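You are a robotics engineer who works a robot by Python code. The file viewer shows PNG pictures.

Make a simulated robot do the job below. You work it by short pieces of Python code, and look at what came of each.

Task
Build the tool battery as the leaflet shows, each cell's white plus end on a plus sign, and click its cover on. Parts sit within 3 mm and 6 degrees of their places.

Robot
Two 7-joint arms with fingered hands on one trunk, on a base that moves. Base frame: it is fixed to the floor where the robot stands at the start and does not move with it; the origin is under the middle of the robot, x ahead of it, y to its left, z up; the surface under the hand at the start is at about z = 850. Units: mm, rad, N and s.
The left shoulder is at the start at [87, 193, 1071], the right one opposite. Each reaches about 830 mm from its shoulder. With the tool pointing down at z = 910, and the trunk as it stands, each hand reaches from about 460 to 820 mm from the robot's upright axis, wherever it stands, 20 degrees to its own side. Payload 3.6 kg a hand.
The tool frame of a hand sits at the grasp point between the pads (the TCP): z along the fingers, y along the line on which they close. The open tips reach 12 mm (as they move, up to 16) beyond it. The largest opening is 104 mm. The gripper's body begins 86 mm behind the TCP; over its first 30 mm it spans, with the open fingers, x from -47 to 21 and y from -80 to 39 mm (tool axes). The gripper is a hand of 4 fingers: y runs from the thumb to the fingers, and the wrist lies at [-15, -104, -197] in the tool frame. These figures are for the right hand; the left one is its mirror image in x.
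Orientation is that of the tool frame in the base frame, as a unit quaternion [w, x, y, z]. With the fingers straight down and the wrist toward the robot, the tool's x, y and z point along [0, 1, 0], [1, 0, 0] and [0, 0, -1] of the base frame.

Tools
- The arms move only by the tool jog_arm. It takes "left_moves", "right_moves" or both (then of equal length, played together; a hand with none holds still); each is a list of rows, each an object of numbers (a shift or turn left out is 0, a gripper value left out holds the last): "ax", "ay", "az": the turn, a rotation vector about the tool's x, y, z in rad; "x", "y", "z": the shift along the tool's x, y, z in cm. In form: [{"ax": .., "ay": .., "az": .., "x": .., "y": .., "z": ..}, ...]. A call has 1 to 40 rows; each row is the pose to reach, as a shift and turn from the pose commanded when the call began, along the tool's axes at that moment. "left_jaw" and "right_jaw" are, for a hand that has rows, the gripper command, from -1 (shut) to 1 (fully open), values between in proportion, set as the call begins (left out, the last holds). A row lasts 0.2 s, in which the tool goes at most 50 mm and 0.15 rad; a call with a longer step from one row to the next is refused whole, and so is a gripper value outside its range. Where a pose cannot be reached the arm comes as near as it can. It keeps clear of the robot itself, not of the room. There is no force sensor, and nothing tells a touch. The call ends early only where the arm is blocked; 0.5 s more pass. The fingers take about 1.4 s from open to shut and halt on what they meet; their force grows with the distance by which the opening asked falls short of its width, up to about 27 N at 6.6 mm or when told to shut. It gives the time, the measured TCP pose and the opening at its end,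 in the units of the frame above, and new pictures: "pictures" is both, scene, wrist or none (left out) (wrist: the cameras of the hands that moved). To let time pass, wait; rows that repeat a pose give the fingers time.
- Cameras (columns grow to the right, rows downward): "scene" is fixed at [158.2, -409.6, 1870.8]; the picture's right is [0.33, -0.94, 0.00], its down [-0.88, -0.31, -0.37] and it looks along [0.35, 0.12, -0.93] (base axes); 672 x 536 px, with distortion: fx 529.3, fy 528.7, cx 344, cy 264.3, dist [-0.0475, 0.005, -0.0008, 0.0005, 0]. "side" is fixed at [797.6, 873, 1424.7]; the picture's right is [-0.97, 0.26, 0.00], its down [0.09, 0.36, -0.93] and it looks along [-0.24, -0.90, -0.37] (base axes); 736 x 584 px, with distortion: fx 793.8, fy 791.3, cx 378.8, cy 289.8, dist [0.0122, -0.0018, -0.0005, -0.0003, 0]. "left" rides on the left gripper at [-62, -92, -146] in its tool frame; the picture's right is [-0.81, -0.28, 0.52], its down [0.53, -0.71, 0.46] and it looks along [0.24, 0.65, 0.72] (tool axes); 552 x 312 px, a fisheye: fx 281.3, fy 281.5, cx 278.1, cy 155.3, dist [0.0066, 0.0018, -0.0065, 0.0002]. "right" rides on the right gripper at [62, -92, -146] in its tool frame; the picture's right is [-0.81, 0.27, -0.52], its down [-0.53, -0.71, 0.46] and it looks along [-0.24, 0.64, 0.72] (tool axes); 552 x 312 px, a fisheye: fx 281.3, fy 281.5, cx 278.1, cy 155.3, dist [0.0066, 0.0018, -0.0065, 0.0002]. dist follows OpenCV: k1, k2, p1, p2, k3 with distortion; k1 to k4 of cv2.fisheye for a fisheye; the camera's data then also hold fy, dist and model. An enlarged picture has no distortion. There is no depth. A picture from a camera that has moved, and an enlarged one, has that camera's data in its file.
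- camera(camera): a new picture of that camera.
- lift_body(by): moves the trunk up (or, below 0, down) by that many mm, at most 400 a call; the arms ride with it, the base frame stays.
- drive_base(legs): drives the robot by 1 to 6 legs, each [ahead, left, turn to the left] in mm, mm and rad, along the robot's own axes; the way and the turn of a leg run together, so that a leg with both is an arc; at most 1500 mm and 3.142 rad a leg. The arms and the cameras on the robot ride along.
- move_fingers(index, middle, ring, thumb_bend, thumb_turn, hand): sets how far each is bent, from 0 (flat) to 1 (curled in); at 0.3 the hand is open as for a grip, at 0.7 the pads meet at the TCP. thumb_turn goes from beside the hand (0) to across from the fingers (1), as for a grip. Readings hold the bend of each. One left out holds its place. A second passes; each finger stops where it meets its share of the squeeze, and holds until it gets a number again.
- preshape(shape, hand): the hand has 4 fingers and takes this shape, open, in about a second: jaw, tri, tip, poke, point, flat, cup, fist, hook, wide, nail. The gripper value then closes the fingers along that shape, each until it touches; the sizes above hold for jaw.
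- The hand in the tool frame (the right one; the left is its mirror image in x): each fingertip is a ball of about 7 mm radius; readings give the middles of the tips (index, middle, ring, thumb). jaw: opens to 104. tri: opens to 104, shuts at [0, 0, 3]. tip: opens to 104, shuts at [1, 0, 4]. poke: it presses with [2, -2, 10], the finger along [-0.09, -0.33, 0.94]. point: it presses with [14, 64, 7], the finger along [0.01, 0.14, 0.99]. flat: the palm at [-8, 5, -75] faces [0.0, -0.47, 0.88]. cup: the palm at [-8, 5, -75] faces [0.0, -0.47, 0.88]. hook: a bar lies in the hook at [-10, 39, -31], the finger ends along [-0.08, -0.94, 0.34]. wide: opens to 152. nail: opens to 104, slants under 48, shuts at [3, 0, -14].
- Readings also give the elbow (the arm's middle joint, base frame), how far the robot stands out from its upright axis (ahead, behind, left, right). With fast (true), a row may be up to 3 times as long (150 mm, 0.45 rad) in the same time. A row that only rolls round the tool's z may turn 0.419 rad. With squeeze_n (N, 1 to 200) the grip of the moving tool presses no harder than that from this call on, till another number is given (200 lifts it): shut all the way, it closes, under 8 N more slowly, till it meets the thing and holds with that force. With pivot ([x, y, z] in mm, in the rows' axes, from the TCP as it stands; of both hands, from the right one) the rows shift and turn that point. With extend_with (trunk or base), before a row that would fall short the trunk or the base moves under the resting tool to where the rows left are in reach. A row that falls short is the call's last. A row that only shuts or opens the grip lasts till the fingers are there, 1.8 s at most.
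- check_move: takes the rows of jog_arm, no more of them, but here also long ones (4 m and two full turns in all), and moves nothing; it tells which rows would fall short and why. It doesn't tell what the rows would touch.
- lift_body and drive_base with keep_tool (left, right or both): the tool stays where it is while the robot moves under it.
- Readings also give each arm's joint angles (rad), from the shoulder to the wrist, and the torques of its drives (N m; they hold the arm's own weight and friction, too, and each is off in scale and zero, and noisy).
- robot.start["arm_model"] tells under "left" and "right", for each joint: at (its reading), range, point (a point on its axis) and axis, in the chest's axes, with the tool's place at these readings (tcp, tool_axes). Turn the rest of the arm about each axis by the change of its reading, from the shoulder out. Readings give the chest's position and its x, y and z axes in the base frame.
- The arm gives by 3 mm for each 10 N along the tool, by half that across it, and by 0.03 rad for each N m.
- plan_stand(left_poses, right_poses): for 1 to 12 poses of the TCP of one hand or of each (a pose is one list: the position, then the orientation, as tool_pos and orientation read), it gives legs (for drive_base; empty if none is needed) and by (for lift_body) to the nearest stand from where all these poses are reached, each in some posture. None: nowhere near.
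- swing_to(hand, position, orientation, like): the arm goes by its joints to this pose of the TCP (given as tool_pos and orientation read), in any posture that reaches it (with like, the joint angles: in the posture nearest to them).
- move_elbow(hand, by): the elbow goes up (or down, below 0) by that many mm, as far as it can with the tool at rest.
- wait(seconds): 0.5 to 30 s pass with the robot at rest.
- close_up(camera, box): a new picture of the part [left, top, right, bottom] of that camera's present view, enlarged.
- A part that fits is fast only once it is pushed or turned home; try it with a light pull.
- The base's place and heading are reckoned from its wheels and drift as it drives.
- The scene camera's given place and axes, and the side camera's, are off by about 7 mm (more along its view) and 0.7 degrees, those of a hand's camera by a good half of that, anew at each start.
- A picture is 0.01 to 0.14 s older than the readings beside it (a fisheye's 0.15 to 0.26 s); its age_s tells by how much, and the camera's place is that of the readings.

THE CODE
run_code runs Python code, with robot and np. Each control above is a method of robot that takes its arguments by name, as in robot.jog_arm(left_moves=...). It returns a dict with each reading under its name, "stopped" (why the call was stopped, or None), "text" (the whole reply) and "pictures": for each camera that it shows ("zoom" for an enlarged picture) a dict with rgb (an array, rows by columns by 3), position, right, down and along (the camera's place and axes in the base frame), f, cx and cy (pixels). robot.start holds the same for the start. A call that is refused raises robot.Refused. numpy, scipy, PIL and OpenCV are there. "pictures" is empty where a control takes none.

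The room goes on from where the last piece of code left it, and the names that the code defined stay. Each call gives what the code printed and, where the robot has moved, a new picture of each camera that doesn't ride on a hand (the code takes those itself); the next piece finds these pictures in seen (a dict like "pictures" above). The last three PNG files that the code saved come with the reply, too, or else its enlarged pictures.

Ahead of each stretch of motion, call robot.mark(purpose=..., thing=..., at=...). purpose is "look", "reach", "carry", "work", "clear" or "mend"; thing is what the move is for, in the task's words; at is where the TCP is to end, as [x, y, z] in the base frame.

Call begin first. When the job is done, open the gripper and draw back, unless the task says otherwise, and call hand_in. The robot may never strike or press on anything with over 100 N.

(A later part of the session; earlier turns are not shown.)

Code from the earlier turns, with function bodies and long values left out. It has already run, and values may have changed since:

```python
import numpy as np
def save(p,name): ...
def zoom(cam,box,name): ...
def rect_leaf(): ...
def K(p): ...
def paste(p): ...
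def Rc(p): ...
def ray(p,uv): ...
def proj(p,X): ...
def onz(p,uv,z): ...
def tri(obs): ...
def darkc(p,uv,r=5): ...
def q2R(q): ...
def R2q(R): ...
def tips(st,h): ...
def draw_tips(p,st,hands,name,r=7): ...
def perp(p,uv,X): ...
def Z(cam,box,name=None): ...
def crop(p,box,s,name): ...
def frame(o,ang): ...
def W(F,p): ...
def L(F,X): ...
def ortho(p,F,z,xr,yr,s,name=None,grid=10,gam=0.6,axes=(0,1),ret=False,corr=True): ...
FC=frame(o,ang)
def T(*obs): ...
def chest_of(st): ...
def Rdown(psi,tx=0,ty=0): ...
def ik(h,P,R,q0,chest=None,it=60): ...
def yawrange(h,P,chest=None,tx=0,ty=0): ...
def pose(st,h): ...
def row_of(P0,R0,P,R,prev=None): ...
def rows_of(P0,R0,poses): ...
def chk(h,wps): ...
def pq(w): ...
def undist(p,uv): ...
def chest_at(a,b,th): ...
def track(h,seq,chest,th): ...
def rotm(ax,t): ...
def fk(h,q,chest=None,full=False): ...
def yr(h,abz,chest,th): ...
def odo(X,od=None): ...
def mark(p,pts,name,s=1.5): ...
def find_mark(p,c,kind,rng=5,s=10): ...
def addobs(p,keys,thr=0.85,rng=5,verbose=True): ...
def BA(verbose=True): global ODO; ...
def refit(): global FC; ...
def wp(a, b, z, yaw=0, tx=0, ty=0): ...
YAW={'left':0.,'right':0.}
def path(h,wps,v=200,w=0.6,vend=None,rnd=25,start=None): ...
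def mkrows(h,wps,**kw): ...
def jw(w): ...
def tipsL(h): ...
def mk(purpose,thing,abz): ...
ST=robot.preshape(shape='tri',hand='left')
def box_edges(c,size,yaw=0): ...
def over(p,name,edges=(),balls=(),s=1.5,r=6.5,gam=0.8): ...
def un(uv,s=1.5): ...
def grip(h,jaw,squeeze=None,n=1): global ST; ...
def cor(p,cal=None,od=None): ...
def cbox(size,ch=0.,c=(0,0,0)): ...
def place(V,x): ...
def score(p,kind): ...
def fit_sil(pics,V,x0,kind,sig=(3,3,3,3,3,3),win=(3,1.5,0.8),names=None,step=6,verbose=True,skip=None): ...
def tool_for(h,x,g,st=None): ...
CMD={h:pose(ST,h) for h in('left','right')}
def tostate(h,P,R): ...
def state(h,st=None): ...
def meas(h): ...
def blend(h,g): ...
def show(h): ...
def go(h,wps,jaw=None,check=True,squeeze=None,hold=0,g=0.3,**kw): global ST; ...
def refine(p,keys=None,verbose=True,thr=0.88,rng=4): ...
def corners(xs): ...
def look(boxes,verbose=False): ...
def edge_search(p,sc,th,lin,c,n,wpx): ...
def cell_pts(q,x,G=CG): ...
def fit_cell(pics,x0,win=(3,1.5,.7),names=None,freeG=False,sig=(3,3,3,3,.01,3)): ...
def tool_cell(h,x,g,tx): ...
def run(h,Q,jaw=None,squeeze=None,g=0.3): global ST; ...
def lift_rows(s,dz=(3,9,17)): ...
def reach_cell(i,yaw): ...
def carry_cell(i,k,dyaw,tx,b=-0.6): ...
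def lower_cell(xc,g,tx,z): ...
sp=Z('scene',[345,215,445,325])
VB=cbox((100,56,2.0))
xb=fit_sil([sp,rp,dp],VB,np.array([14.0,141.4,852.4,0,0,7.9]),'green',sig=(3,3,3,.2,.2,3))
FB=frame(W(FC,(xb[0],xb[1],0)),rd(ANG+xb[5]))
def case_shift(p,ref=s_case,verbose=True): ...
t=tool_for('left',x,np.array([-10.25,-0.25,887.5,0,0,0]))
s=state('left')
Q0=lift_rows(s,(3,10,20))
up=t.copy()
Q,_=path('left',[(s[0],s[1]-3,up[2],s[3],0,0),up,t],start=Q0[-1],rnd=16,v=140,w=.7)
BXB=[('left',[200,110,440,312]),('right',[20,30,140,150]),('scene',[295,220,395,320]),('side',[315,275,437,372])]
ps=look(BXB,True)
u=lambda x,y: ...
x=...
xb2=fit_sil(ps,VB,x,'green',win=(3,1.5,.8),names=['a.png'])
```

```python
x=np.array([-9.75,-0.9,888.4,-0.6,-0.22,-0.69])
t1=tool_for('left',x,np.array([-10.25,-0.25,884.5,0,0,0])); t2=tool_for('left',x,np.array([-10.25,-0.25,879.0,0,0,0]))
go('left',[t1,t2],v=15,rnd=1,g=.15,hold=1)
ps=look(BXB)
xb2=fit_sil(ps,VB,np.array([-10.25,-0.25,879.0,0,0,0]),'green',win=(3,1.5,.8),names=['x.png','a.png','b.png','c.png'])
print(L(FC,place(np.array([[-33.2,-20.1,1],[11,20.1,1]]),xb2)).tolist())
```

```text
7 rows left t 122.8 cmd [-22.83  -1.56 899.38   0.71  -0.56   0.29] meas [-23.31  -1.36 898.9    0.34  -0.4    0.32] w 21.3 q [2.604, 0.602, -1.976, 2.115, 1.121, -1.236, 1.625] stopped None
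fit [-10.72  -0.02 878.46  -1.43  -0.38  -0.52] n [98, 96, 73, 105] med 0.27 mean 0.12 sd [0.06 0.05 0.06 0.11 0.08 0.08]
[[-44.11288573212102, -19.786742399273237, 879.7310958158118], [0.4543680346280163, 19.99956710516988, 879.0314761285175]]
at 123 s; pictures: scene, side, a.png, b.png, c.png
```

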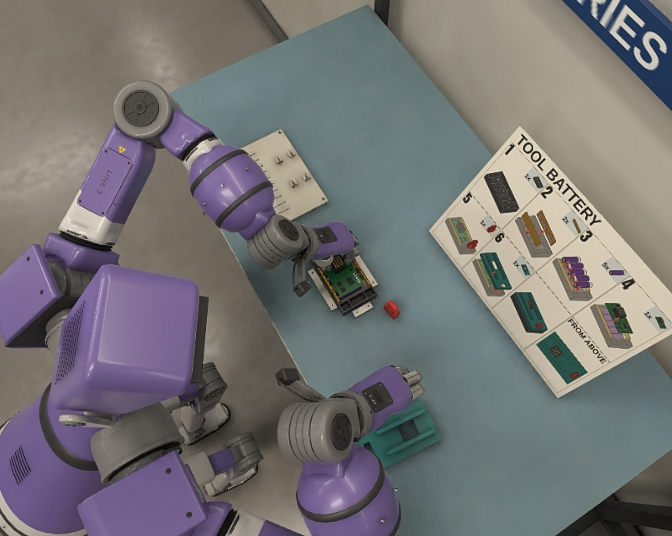

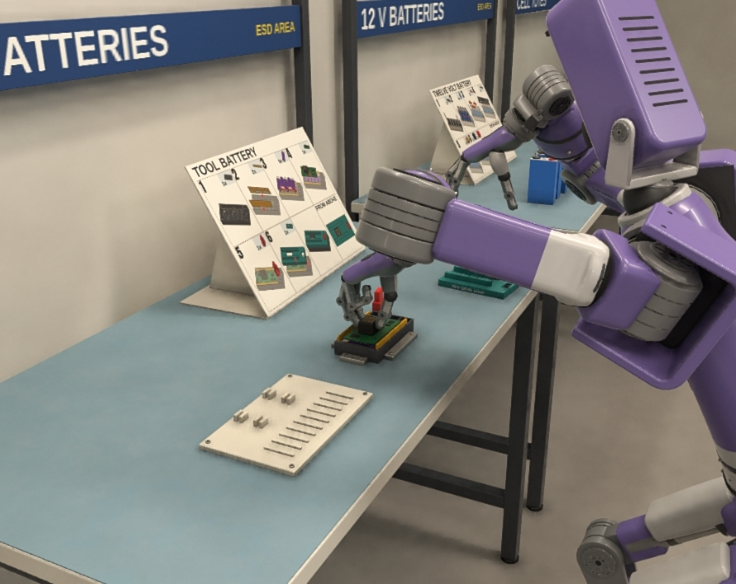

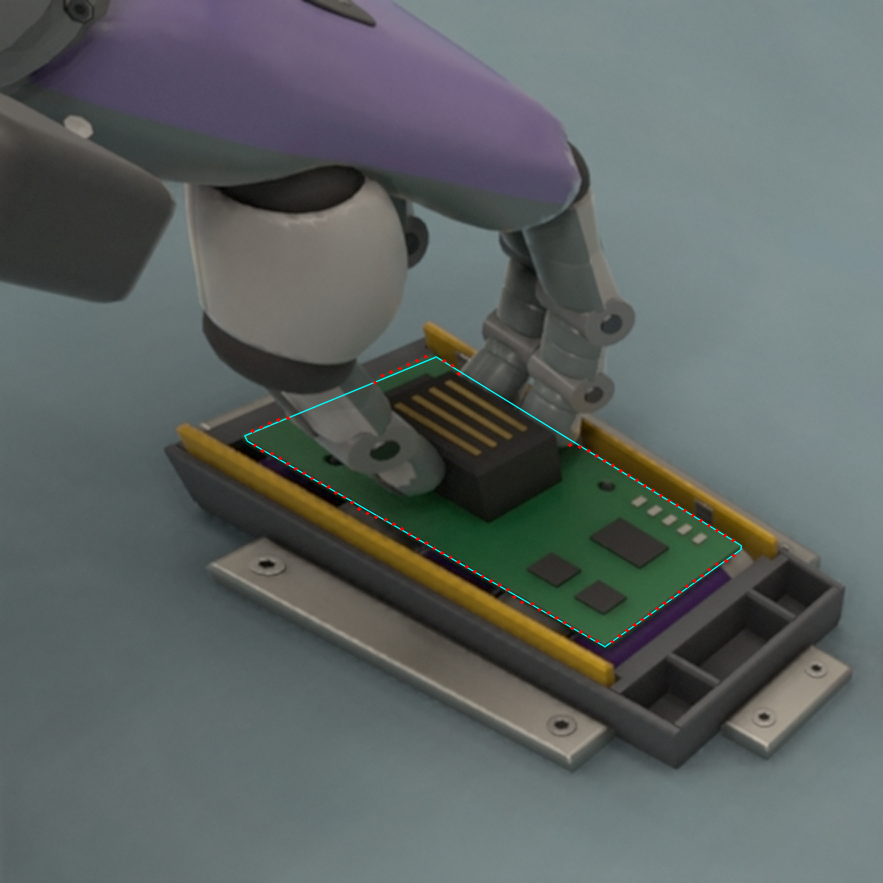

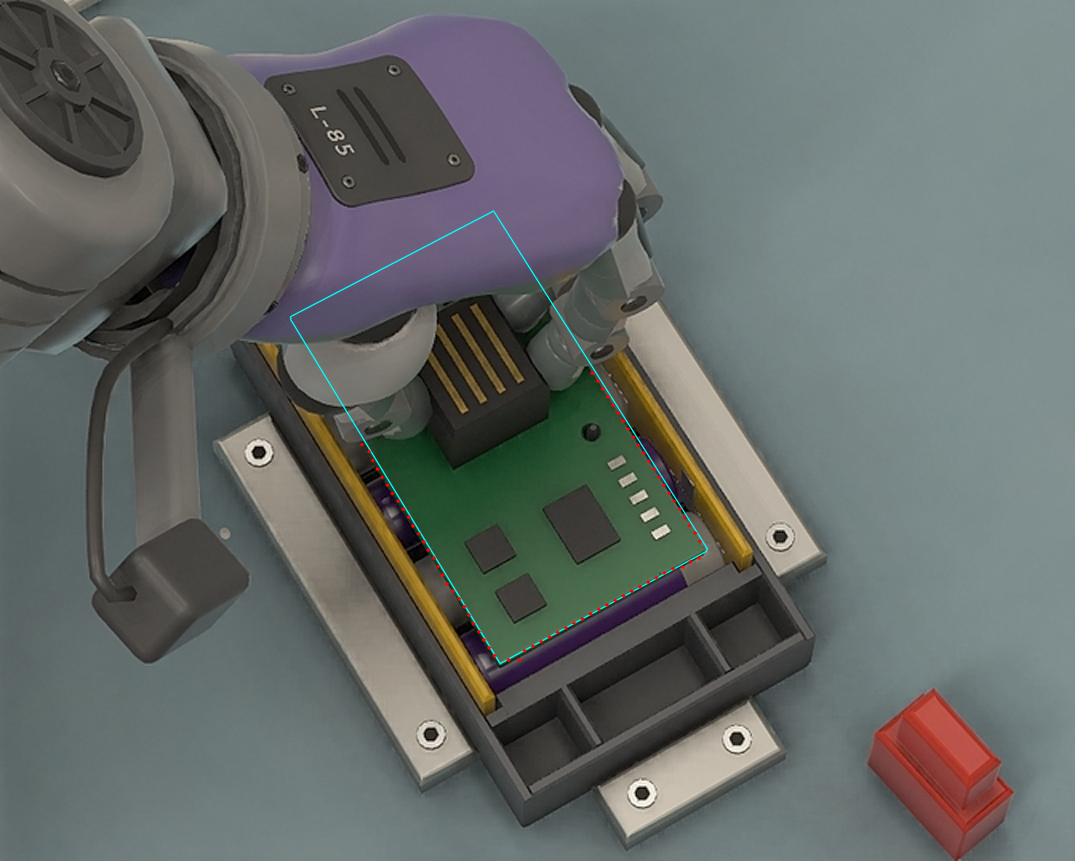

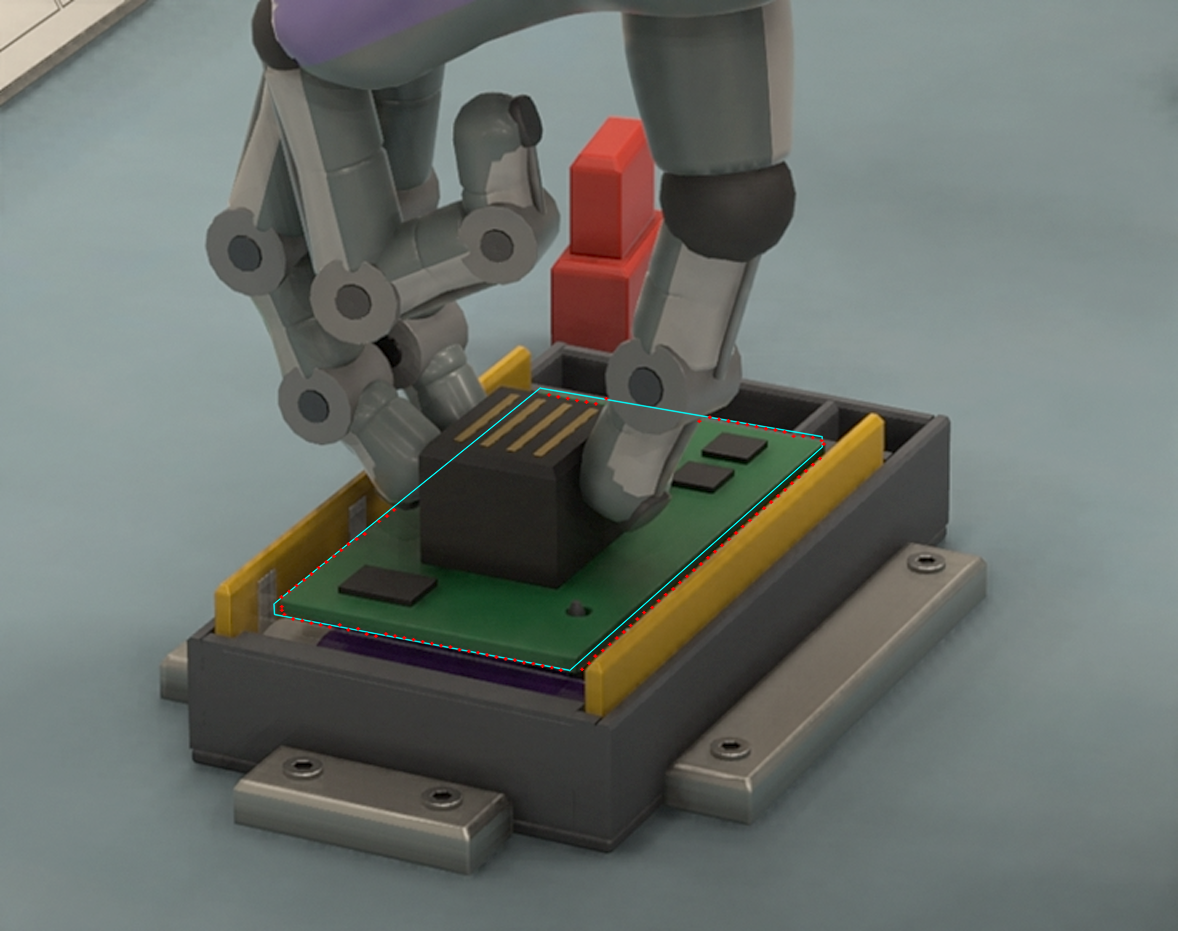

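```python
s=state('left'); s[2]-=5.4
go('left',[s],v=15,g=.1)
mk('clear','circuit board',s)
grip('left',jw(33))
ps=look(BXB)
xb2=fit_sil(ps,VB,np.array([-10.25,-0.25,873.2,0,0,0]),'green',win=(3,1.5,.8),names=['x.png','y.png','b.png','c.png'])
# latch
sl=Z('scene',[355,270,439,345]); refine(sl); rl=Z('right',[125,75,200,150]); refine(rl); dl=Z('side',[315,275,437,372]); refine(dl,thr=.78)
VL=[cbox((31,15,26),1.0,(0,0,13)),cbox((24,10,24),1.2,(0,0,35))]
xl=fit_sil([sl,rl,dl],VL,np.array([111,47,851.4,0,0,9]),'red',sig=(3,3,1,.2,.2,3),names=['a.png','x.png'])
```

```text
5 rows left t 124.0 cmd [-22.9   -1.53 893.91   0.65  -0.54   0.29] meas [-22.11  -1.39 893.4    0.34  -0.51   0.27] w 21.5 q [2.594, 0.602, -1.981, 2.115, 1.105, -1.234, 1.632] stopped None
left t 125.4 cmd [-22.82  -1.52 893.86   0.62  -0.53   0.29] meas [-22.12  -1.53 893.4    0.34  -0.51   0.27] w 31.8 q [2.594, 0.602, -1.981, 2.115, 1.107, -1.234, 1.632] stopped None
[[-8.6, 22.8, 3.8], [9.2, 23.5, 3.5], [24.8, -6.8, -57.0], [0.1, -24.1, 3.0]]
fit [-10.64  -0.65 873.56   0.37  -0.3    0.48] n [90, 97, 72, 69] med 0.18 mean -0.04 sd [0.05 0.04 0.05 0.11 0.06 0.07]
scene 3 marks shift [-0.03  0.   -0.01] rot [-0.   -0.01 -0.01] case None rms 0.03
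right 1 marks shift [0.08 0.98 0.53] rot [-0.  0. -0.] case None rms 0.01
side 4 marks shift [-0.13 -0.06 -0.01] rot [-0.05 -0.07 -0.07] case None rms 0.06
fit [110.8   47.48 851.37   0.06   1.1    9.76] n [54, 100, 53] med 0.15 mean 0.01 sd [0.11 0.06 0.1  0.11 0.28 0.28]
at 125 s; pictures: scene, side, c.png, a.png, x.png
```

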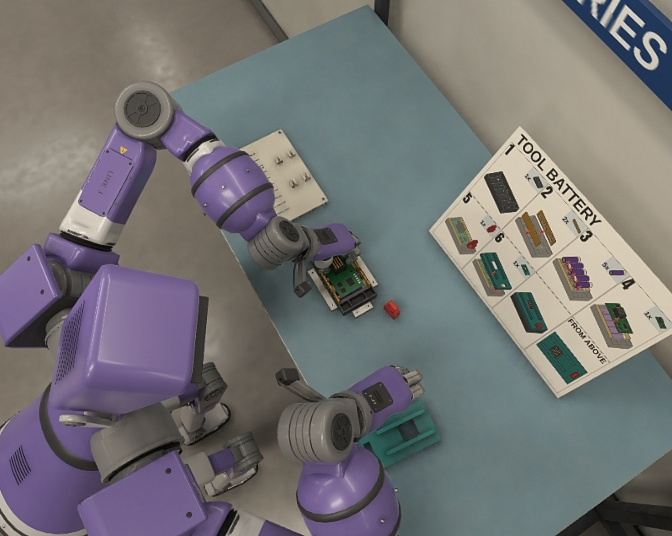

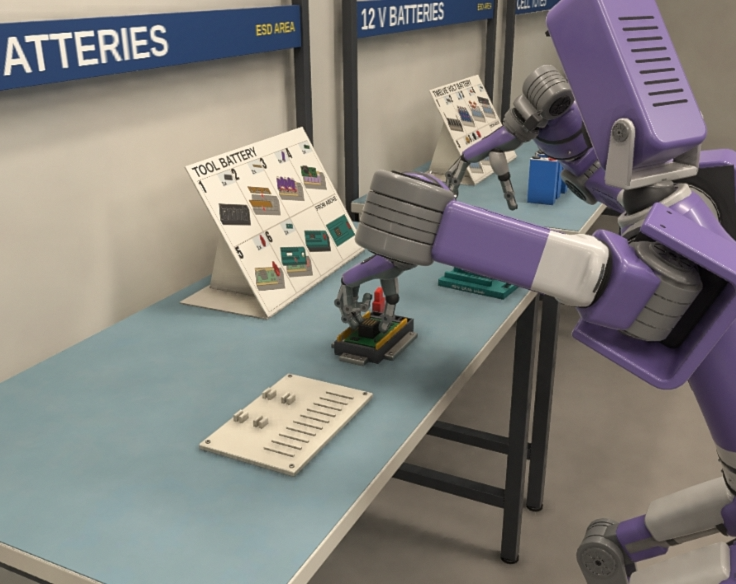

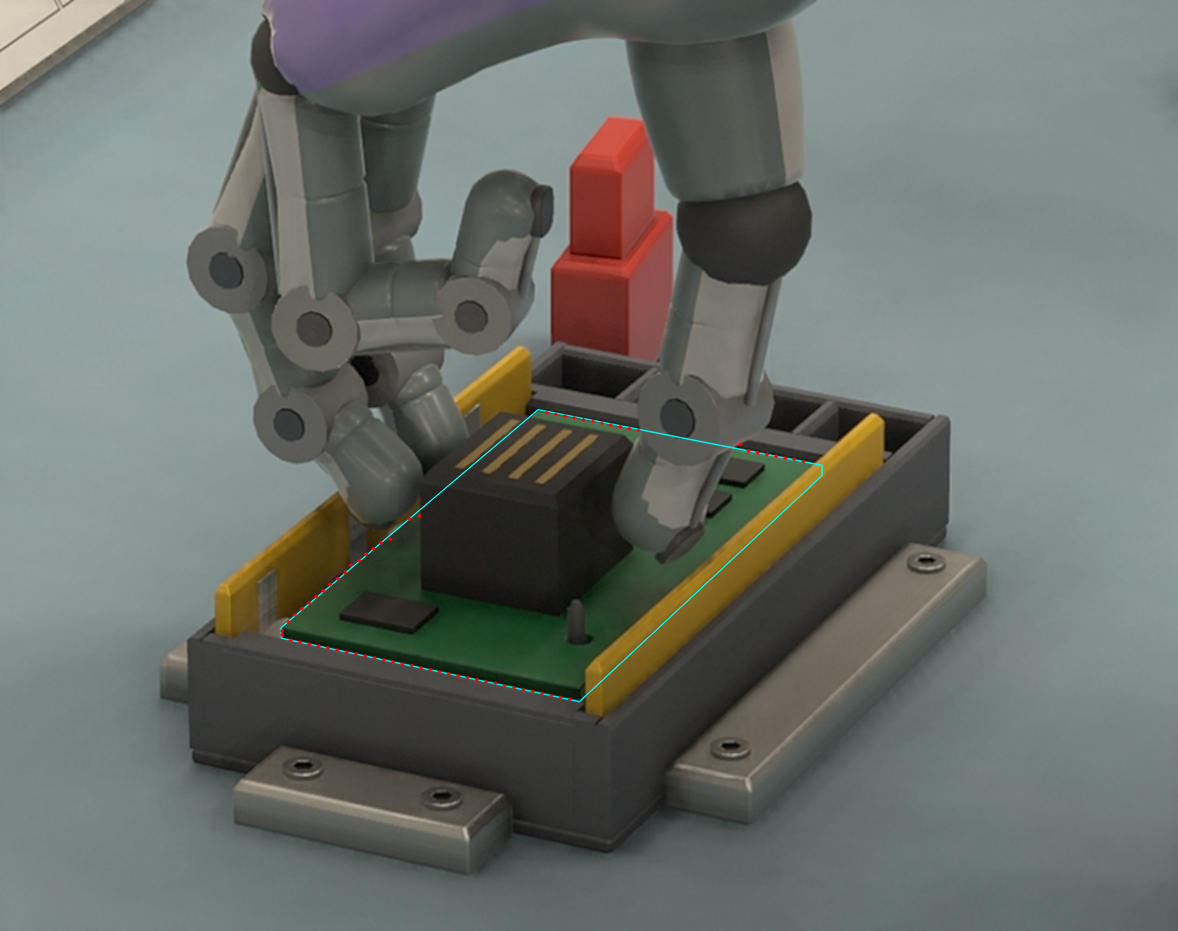

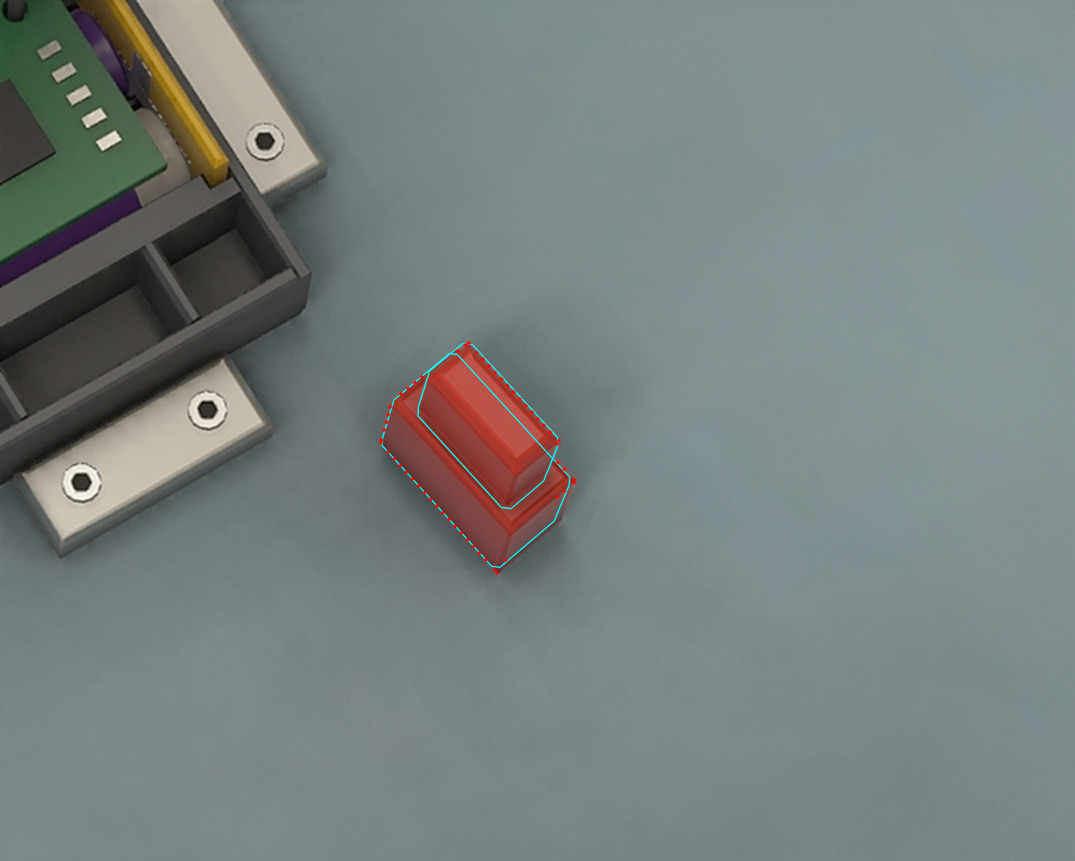

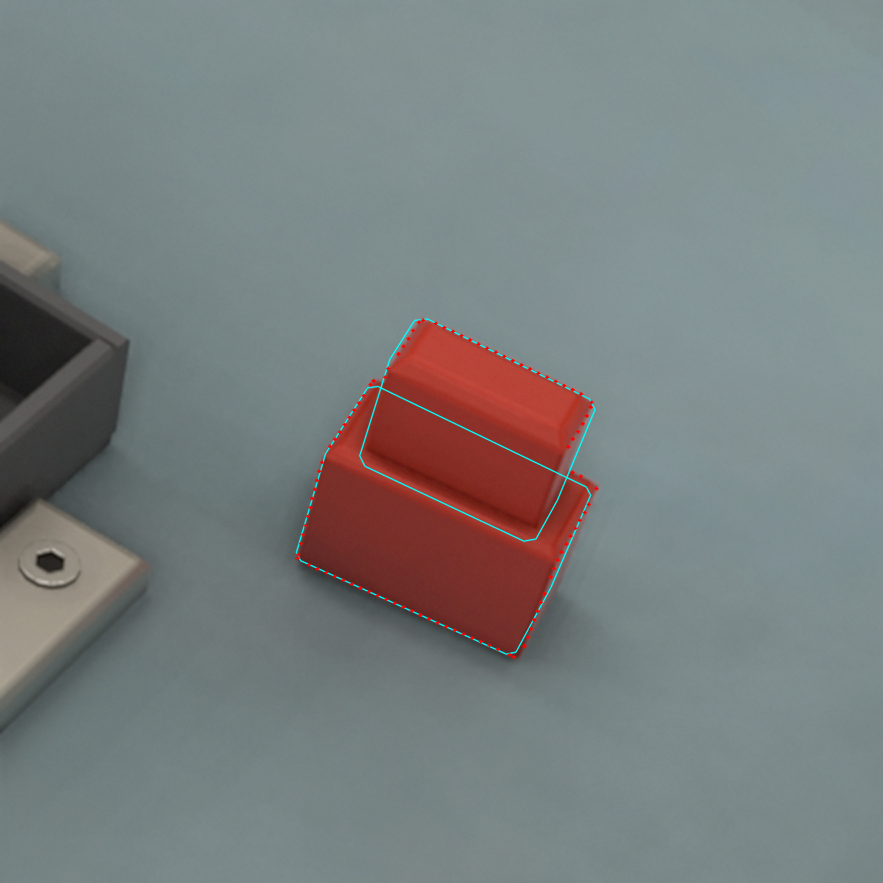

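```python
VL=[cbox((31.8,15.2,27),0.8,(0,0,13.5)),cbox((23.8,10,24),1.2,(0,0,35))]
xl=fit_sil([sl,rl,dl],VL,np.array([111,47.4,851.4,0,0,9.7]),'red',sig=(3,3,1,.1,.1,3))
tgt=np.array([xl[0],xl[1]+0.3,894.0,xl[5],0,0]); mk('reach','red latch',tgt); s=state('left')
Q,_=path('left',[(s[0],s[1],930,s[3],0,0),(tgt[0],tgt[1],930,tgt[3]),(tgt[0],tgt[1],906,tgt[3])],rnd=14,v=150,w=.7)
Q=list(Q[:-1])+[tgt+[0,0,d,0,0,0] for d in (10,4,0)]
run('left',Q)
print(tipsL('left'))
dp=Z('side',[315,255,437,352]); over(dp,'a.png',[],tips(ST,'left')[[0,1,3]]); Z('left',[200,110,440,312],'b.png')
rp=Z('right',[100,50,210,160]); over(rp,'c.png',[],tips(ST,'left')[[0,1,3]])
```

```text
fit [111.44  47.9  851.17   0.33   0.12   9.33] n [46, 96, 50] med 0.12 mean -0.14 sd [0.1  0.07 0.09 0.13 0.23 0.24]
12 rows left t 128.2 cmd [111.44  48.2  894.     9.33   0.     0.  ] meas [111.84  47.51 894.3    9.36   0.     0.  ] w 32.3 q [2.517, 0.108, -1.915, 1.613, 1.248, -1.314, 1.737] stopped None
[[116.62  71.41 890.5 ]
 [ 98.94  69.2  890.8 ]
 [ 88.16  36.21 950.5 ]
 [115.66  23.72 891.3 ]]
at 128 s; pictures: scene, side, a.png, b.png, c.png
```

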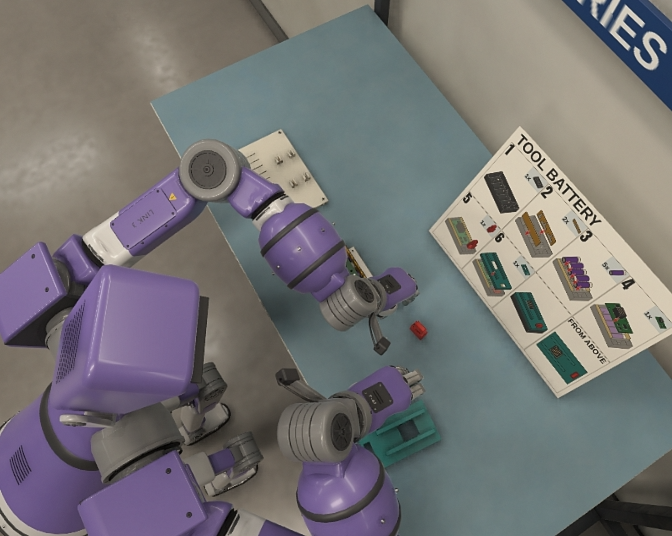

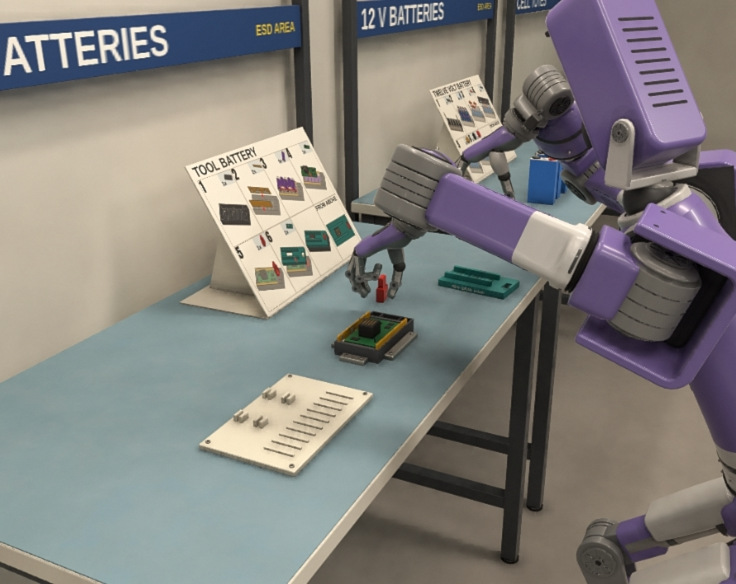

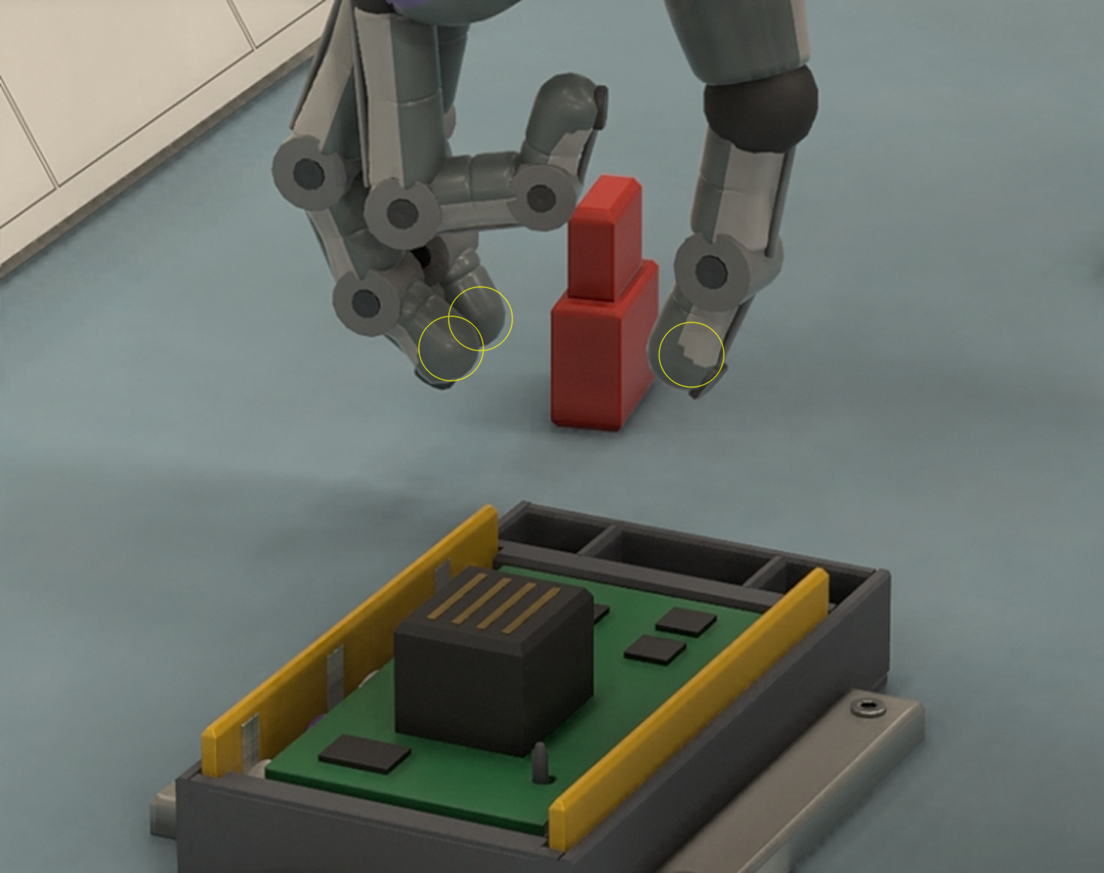

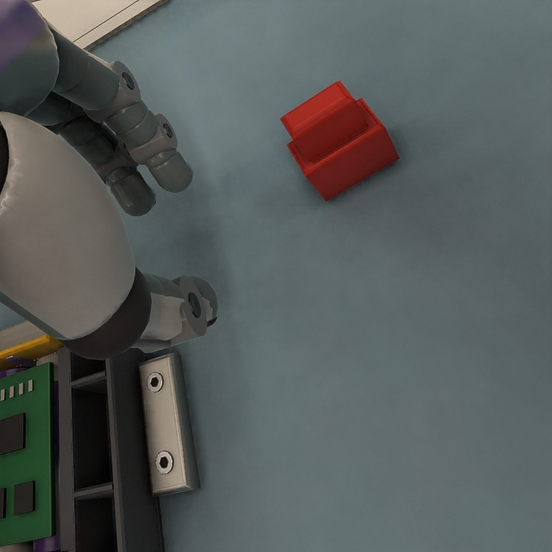

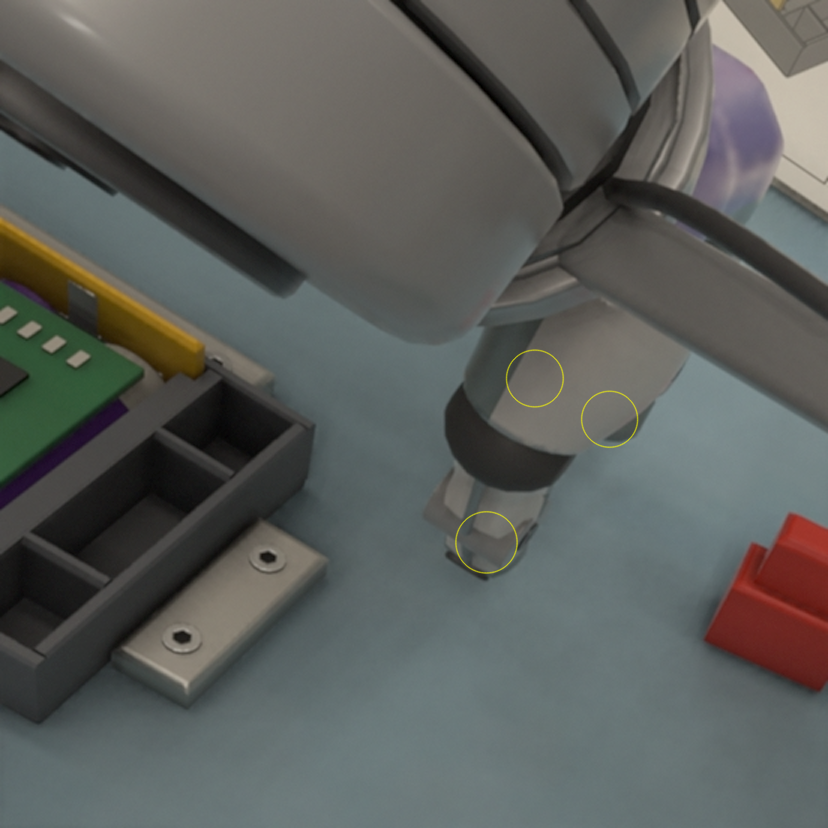

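```python
sl=Z('scene',[385,290,469,365]); refine(sl); rl=Z('right',[165,85,240,160]); dl=Z('side',[315,255,437,352]); refine(dl,thr=.78); ll=Z('left',[200,110,440,312]); refine(ll)
m=(score(sl,'red')[0]>0.2); yy,xx=np.nonzero(m); c0=L(FC,onz(cor(sl),(xx.mean(),yy.mean()),872)); print(c0)
xl=fit_sil([sl,dl,ll],VL,np.array([c0[0],c0[1],851.3,0,0,9]),'red',sig=(5,5,.5,.1,.1,10),win=(5,3,1.5,.8),names=['a.png','b.png','c.png'])
```

```text
no marks scene
side 1 marks shift [-0.03 -0.03 -0.08] rot [ 0. -0.  0.] case None rms 0.00
left 2 marks shift [ 0.89  1.71 -0.1 ] rot [0.41 0.   0.64] case None rms 0.02
[173.76  69.69 872.  ]
fit [173.7   70.75 850.77   0.42   0.01  10.12] n [57, 62, 54] med 0.12 mean -0.10 sd [0.08 0.06 0.09 0.13 0.1  0.21]
at 128 s; pictures: a.png, b.png, c.png
```

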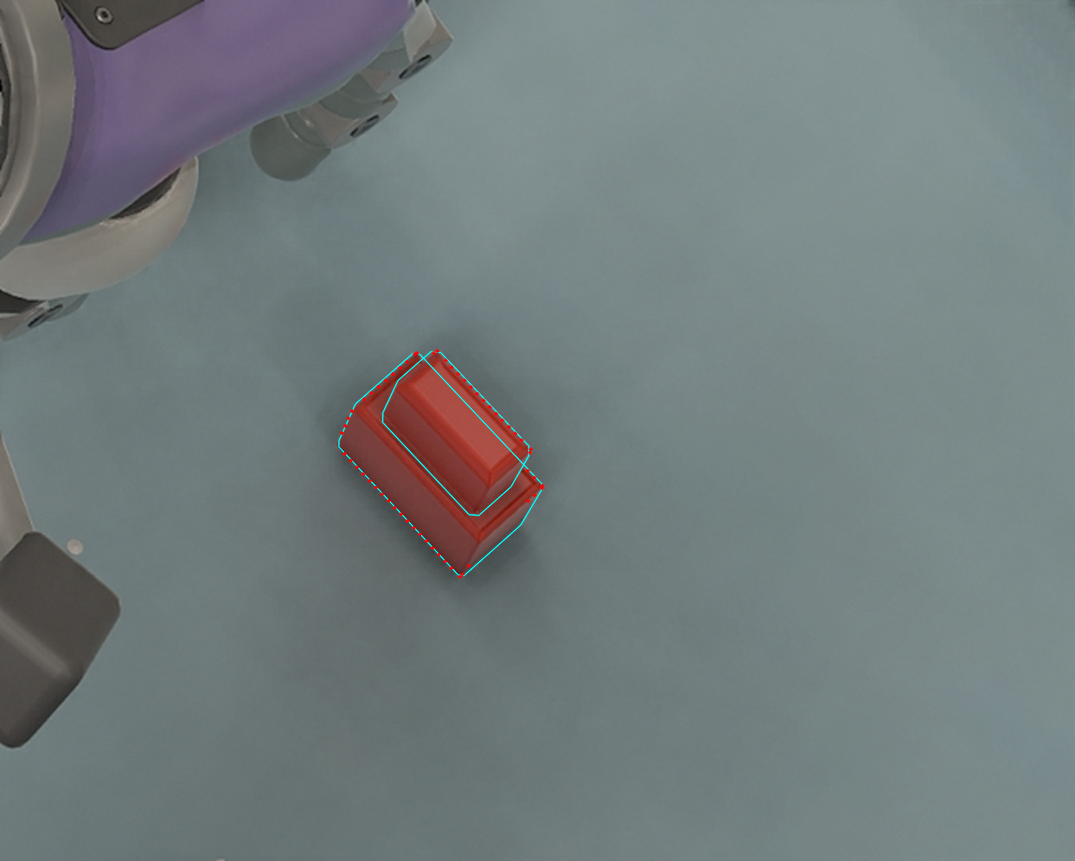

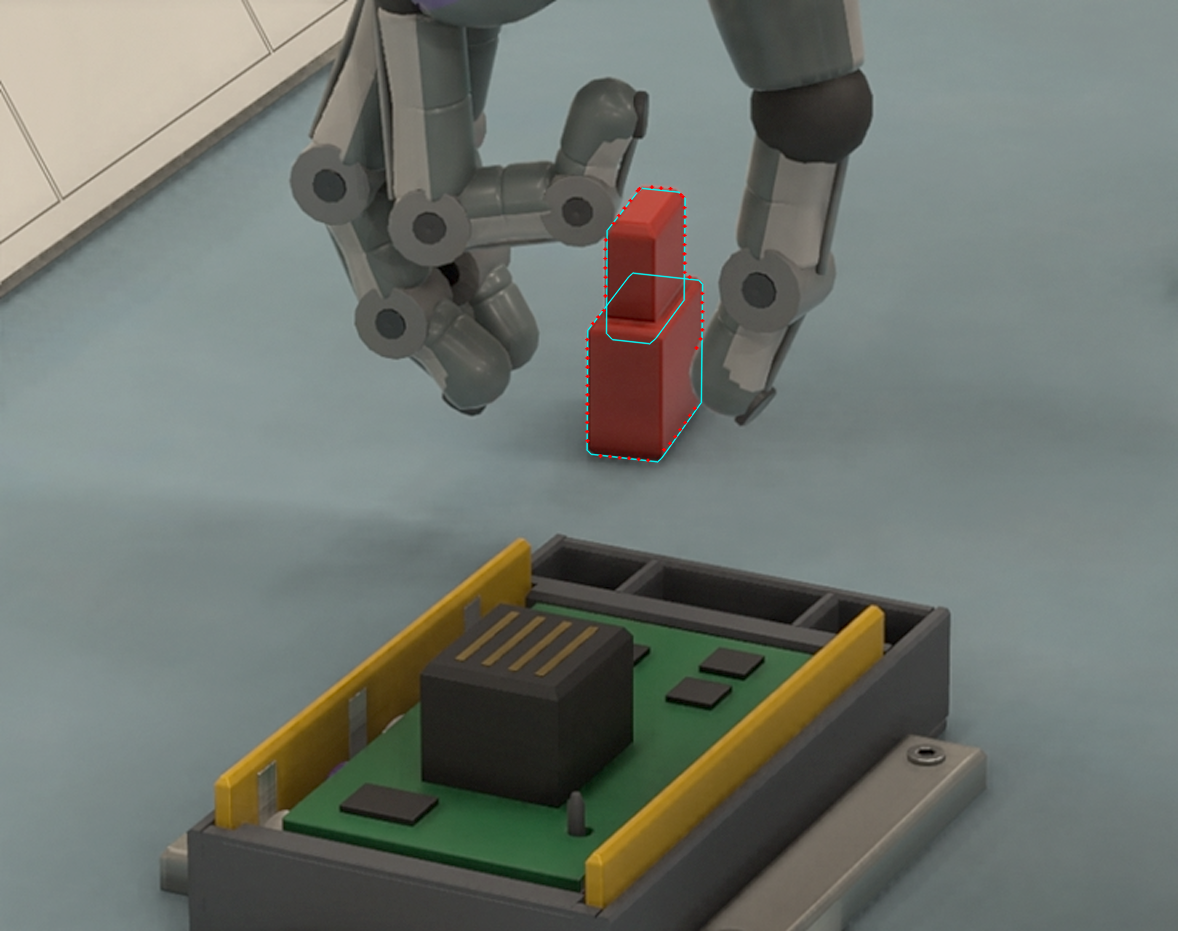

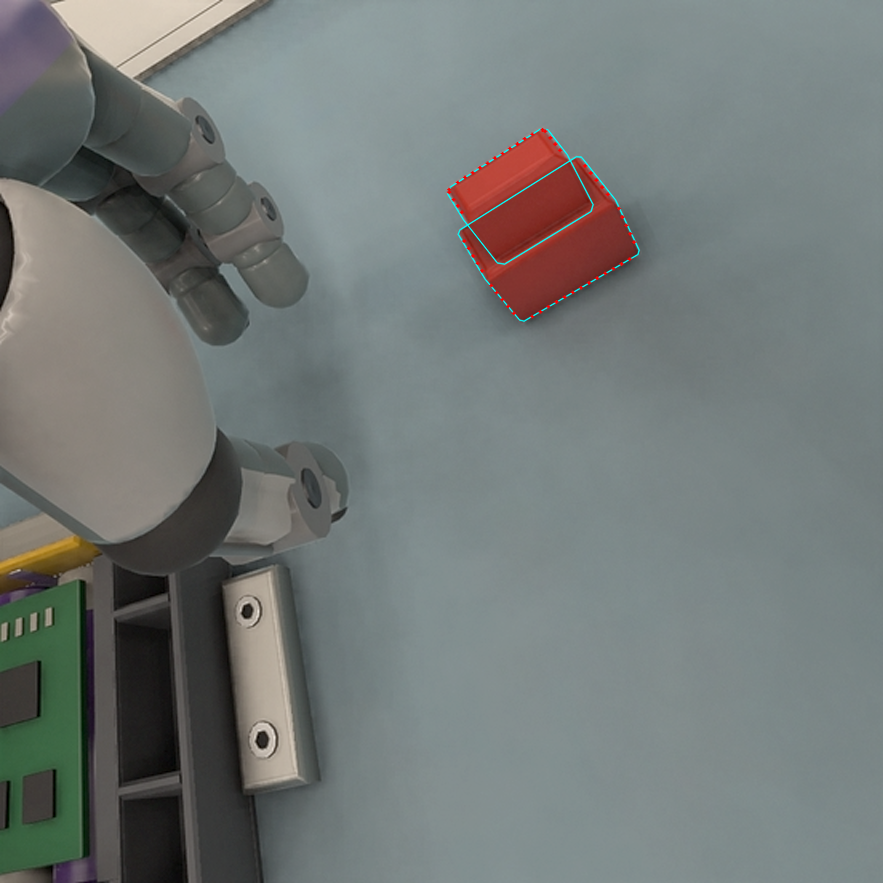

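```python
CHN=chest_of(ST)
def seg_d(p0,p1,q0,q1):
    t=np.linspace(0,1,40)[:,None]; A=p0+t*(p1-p0); d=q1-q0; s=np.clip((A-q0)@d/(d@d),0,1); return np.linalg.norm(A-(q0+s[:,None]*d),axis=1).min()
sidepos=cor(dl)['position']; scenepos=cor(sl)['position']
print(L(FC,sidepos),L(FC,scenepos),L(FC,ST['left_elbow']),L(FC,ST['right_elbow']))
def predict(h,wps):
    q=np.array(ST[h+'_joint angles']); Q,_=path(h,wps)
    for w in Q: q,e=ik(h,*wp(*w),q,CHN,25)
    return q,e,fk(h,q,CHN,True)
for cand in [(-200,-60,950,-30),(-200,40,980,-30),(-180,20,1000,-45),(-220,0,1000,-20),(-160,-40,1000,-20),(-250,60,980,-45),(-200,20,960,-60)]:
    q,e,(P,R,pts,axs)=predict('left',[cand])
    segs=[(pts[1],pts[3]),(pts[3],pts[5]),(pts[5],pts[6]),(pts[6],P)]
    cl=min(seg_d(a,b,sidepos,W(FC,c)) for a,b in segs for c in [(-70,-40,875),(70,-40,900),(-70,40,875),(70,40,900)])
    cam=P+R@np.array([-62,-92,-146.]); Rc_=R@np.array([[-.81,-.28,.52],[.53,-.71,.46],[.24,.65,.72]]).T; out=[]
    for c in [(-70,0,875),(70,0,890)]:
        v=(W(FC,c)-cam)@Rc_; th=np.arctan2(np.hypot(v[0],v[1]),v[2]); out.append((np.array([278,155])+281*th*v[:2]/np.hypot(v[0],v[1])).round())
    print(cand,'e %.3f'%e,'clear %.0f'%cl,'elbow',L(FC,pts[3]).round(),'wrist',L(FC,pts[5]).round(),out,q.round(1))
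```

```text
[-1085.94  -530.97  1426.89] [ 321.37 -190.08 1884.47] [-156.45 -136.75 1165.3 ] [ 484.9  -239.69 1056.2 ]
(-200, -60, 950, -30) e 0.000 clear 15 elbow [-447. -365. 1110.] wrist [-265. -143. 1147.] [array([346., 101.]), array([394.,  11.])] [ 2.8  1.4 -2.   2.2  1.6 -1.1  0.3]
(-200, 40, 980, -30) e 0.000 clear 36 elbow [-413. -290. 1143.] wrist [-265.  -43. 1177.] [array([436., 146.]), array([474.,  42.])] [ 2.7  1.1 -1.9  1.8  1.7 -1.   0.1]
(-180, 20, 1000, -45) e 0.000 clear 37 elbow [-411. -287. 1143.] wrist [-264.  -43. 1197.] [array([390., 153.]), array([407.,  53.])] [ 2.7  1.1 -1.8  1.8  1.9 -1.1 -0.2]
(-220, 0, 1000, -20) e 0.000 clear 47 elbow [-430. -327. 1140.] wrist [-270.  -93. 1197.] [array([432., 137.]), array([485.,  48.])] [ 2.8  1.2 -1.9  2.   1.6 -1.1  0.4]
(-160, -40, 1000, -20) e 0.000 clear 29 elbow [-425. -321. 1151.] wrist [-210. -133. 1197.] [array([372., 161.]), array([437.,  67.])] [ 2.8  1.2 -1.9  2.2  1.6 -1.2  0.7]
(-250, 60, 980, -45) e 0.000 clear 20 elbow [-410. -279. 1131.] wrist [-334.   -3. 1177.] [array([432.,  93.]), array([437.,   8.])] [ 2.6  1.1 -1.8  1.5  2.  -1.1 -0.5]
(-200, 20, 960, -60) e 0.000 clear 15 elbow [-413. -283. 1124.] wrist [-298.  -19. 1157.] [array([356., 115.]), array([351.,  26.])] [ 2.6  1.1 -1.8  1.6  2.1 -1.1 -0.6]
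at 128 s; pictures: none, as the robot has not moved
```

```python
for cand in [(-170,-170,1000,-10),(-200,-170,980,-20),(-220,-150,960,-20),(-180,-130,1000,-10),(-150,-150,1020,0),(-200,-120,1040,0),(-240,-180,980,-20)]:
    q,e,(P,R,pts,axs)=predict('left',[cand])
    segs=[(pts[1],pts[3]),(pts[3],pts[5]),(pts[5],pts[6]),(pts[6],P),(P,P+R[:,1]*35)]
    cl=[round(min(seg_d(a,b,sidepos,W(FC,c)) for c in [(-70,-40,860),(70,-40,900),(-70,40,875),(70,40,900)])) for a,b in segs]
    cam=P+R@np.array([-62,-92,-146.]); Rc_=R@np.array([[-.81,-.28,.52],[.53,-.71,.46],[.24,.65,.72]]).T; out=[]
    for c in [(-70,0,875),(70,0,890)]:
        v=(W(FC,c)-cam)@Rc_; th=np.arctan2(np.hypot(v[0],v[1]),v[2]); out.append((np.array([278,155])+281*th*v[:2]/np.hypot(v[0],v[1])).round())
    print(cand,'e %.3f'%e,'clear',cl,'elbow',L(FC,pts[3]).round(),'wrist',L(FC,pts[5]).round(),out,q.round(1))
print(state('right'),meas('right'))
```

```text
(-170, -170, 1000, -10) e 0.070 clear [117, 106, 134, 13, 1] elbow [-450. -383. 1119.] wrist [-210. -249. 1211.] [array([334., 103.]), array([401.,  35.])] [ 3.   1.4 -1.7  2.5  1.7 -1.5  0.9]
(-200, -170, 980, -20) e 0.037 clear [174, 105, 92, 18, 34] elbow [-458. -427. 1071.] wrist [-256. -252. 1183.] [array([317.,  85.]), array([373.,  15.])] [ 3.   1.6 -1.8  2.5  1.7 -1.4  0.6]
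(-220, -150, 960, -20) e 0.000 clear [192, 89, 61, 10, 21] elbow [-458. -438. 1055.] wrist [-270. -243. 1157.] [array([327.,  69.]), array([383.,  -2.])] [ 3.   1.7 -1.9  2.5  1.6 -1.3  0.5]
(-180, -130, 1000, -10) e 0.000 clear [114, 97, 117, 10, 18] elbow [-449. -379. 1119.] wrist [-213. -230. 1197.] [array([352., 109.]), array([422.,  38.])] [ 3.   1.4 -1.8  2.5  1.6 -1.4  0.9]
(-150, -150, 1020, 0) e 0.022 clear [86, 86, 161, 22, 21] elbow [-431. -345. 1159.] wrist [-166. -248. 1222.] [array([353., 121.]), array([433.,  59.])] [ 3.   1.2 -1.7  2.5  1.6 -1.5  1.3]
(-200, -120, 1040, 0) e 0.000 clear [103, 96, 149, 26, 15] elbow [-444. -368. 1134.] wrist [-215. -224. 1237.] [array([398., 122.]), array([473.,  63.])] [ 3.   1.4 -1.7  2.4  1.6 -1.6  1. ]
(-240, -180, 980, -20) e 0.000 clear [224, 108, 78, 27, 36] elbow [-455. -464. 1035.] wrist [-290. -273. 1177.] [array([328.,  63.]), array([379.,  -1.])] [ 3.   1.8 -1.8  2.5  1.7 -1.5  0.4]
[ 250.83  -90.96 1043.3     0.7     0.      0.  ] [ 251.62  -90.81 1043.7     0.7     0.      0.  ]
at 128 s; pictures: none, as the robot has not moved
```

```python
for cand in [(-210,0,1090,-10),(-210,40,1070,-20),(-190,80,1050,-30),(-200,-40,1100,-10),(-230,-80,1100,-10),(-200,120,1020,-40),(-200,0,1120,-20)]:
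    q,e,(P,R,pts,axs)=predict('left',[cand])
    segs=[(pts[1],pts[3]),(pts[3],pts[5]),(pts[5],pts[6]),(pts[6],P),(P,P+R[:,1]*35)]
    cl=[round(min(seg_d(a,b,sidepos,W(FC,c)) for c in [(-70,-40,860),(70,-40,900),(-70,40,875),(70,40,900)])) for a,b in segs]
    cam=P+R@np.array([-62,-92,-146.]); Rc_=R@np.array([[-.81,-.28,.52],[.53,-.71,.46],[.24,.65,.72]]).T; out=[]
    for c in [(-70,0,875),(70,0,890)]:
        v=(W(FC,c)-cam)@Rc_; th=np.arctan2(np.hypot(v[0],v[1]),v[2]); out.append((np.array([278,155])+281*th*v[:2]/np.hypot(v[0],v[1])).round())
    print(cand,'e %.3f'%e,'clear',cl,'elbow',L(FC,pts[3]).round(),'wrist',L(FC,pts[5]).round(),out,q.round(1))
for nm,w in [('latch pick',[(174,71,930,10),(174,71,894,10)]),('latch place',[(174,71,930,10),(58,0,925,-90),(58,0,897,-90)])]:
    q,e,(P,R,pts,axs)=predict('right',w); print(nm,e,q.round(1),L(FC,pts[3]).round(),L(FC,pts[5]).round())
```

```text
(-210, 0, 1090, -10) e 0.000 clear [75, 75, 200, 115, 115] elbow [-411. -310. 1179.] wrist [-243. -100. 1287.] [array([446., 188.]), array([509., 115.])] [ 2.9  1.1 -1.8  1.8  1.7 -1.4  0.6]
(-210, 40, 1070, -20) e 0.000 clear [63, 63, 200, 139, 139] elbow [-401. -287. 1172.] wrist [-260.  -53. 1267.] [array([456., 188.]), array([506., 102.])] [ 2.8  1.  -1.8  1.7  1.7 -1.3  0.3]
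(-190, 80, 1050, -30) e 0.000 clear [58, 58, 213, 154, 154] elbow [-380. -252. 1168.] wrist [-255.   -3. 1247.] [array([465., 196.]), array([501.,  95.])] [ 2.7  0.9 -1.8  1.5  1.8 -1.2  0. ]
(-200, -40, 1100, -10) e 0.000 clear [81, 81, 201, 93, 93] elbow [-419. -326. 1176.] wrist [-233. -140. 1297.] [array([421., 177.]), array([483., 108.])] [ 3.   1.1 -1.7  2.   1.7 -1.4  0.7]
(-230, -80, 1100, -10) e 0.000 clear [93, 86, 186, 68, 68] elbow [-438. -357. 1149.] wrist [-263. -180. 1297.] [array([417., 146.]), array([474.,  83.])] [ 3.   1.3 -1.6  2.1  1.7 -1.5  0.6]
(-200, 120, 1020, -40) e 0.001 clear [50, 51, 230, 166, 166] elbow [-359. -220. 1150.] wrist [-279.   50. 1217.] [array([489., 168.]), array([500.,  63.])] [ 2.5  0.8 -1.7  1.2  2.  -1.2 -0.3]
(-200, 0, 1120, -20) e 0.000 clear [79, 79, 228, 135, 135] elbow [-403. -301. 1186.] wrist [-250.  -93. 1317.] [array([429., 191.]), array([478., 115.])] [ 2.9  1.1 -1.7  1.7  1.8 -1.4  0.4]
latch pick 0.00011543404421088882 [ 1.7  0.7 -0.9  1.9 -2.3  1.5 -2.4] [ 420. -190.  979.] [ 207.  -29. 1091.]
latch place 9.576797153718316e-05 [ 2.4  0.  -1.9  1.3 -1.4  2.  -0.3] [ 216. -127. 1144.] [ -46.  -15. 1094.]
at 128 s; pictures: none, as the robot has not moved
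```

```python
def run2(QL,QR,ljaw=None,rjaw=None,g=.3):
    global ST
    n=max(len(QL),len(QR)); Qs={'left':list(QL)+[QL[-1]]*(n-len(QL)),'right':list(QR)+[QR[-1]]*(n-len(QR))}; a={}
    for h in Qs: a[h+'_moves']=rows_of(*wp(*state(h)),[wp(*q) for q in Qs[h]])
    c=robot.check_move(**a)
    if not c['text'].startswith('every row'): print('NOT MOVED:',c['text']); return False
    if ljaw is not None: a['left_jaw']=float(ljaw)
    if rjaw is not None: a['right_jaw']=float(rjaw)
    ST=robot.jog_arm(**a); bad=ST['stopped'] or 'short' in ST['text']
    if bad: print(ST['text'])
    for h in Qs: YAW[h]=Qs[h][-1][3]; CMD[h]=wp(*Qs[h][-1]); print(n,'rows',end=' '); show(h); blend(h,1 if bad else g)
    return not bad
tgt=np.array([xl[0],xl[1]+0.3,915,xl[5],0,0]); mk('mend','red latch',tgt)
ST=robot.preshape(shape='tri',hand='right'); blend('right',.5)
s=state('left'); QL,_=path('left',[(s[0]-8,s[1],945,s[3]),(-210,0,1095,-12)],v=220,rnd=25)
QR,_=path('right',[(tgt[0]+10,tgt[1]-15,965,tgt[3]),(tgt[0],tgt[1],940,tgt[3]),tgt],v=170,rnd=20)
QR=[state('right')]*5+list(QR)+[QR[-1]]
run2(QL,QR,rjaw=jw(26))
print(tipsL('right'))
rl=Z('right',[130,110,370,312]); dl=Z('side',[315,235,437,332]); sl=Z('scene',[385,290,469,365])
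over(rl,'a.png',[],tips(ST,'right')[[0,1,3]]); over(dl,'b.png',[],tips(ST,'right')[[0,1,3]])
save(robot.camera(camera='left')['pictures']['left'],'c.png')
```

```text
17 rows left t 132.8 cmd [-210.   -0. 1095.  -12.    0.    0.] meas [-209.45   -0.9  1094.9   -11.91   -0.22   -0.07] w 32.0 q [2.628, 1.101, -1.419, 1.827, 1.593, -1.499, 0.543] stopped None
17 rows right t 132.8 cmd [173.7   71.05 915.    10.12   0.     0.  ] meas [173.49  70.66 913.6   10.13   0.     0.  ] w 25.4 q [1.897, 0.749, -1.091, 1.864, -2.168, 1.471, -2.32] stopped None
[[161.21  89.39 910.3 ]
 [178.45  92.37 909.5 ]
 [199.16  68.54 969.4 ]
 [177.62  50.37 909.9 ]]
at 133 s; pictures: scene, side, a.png, b.png, c.png
```

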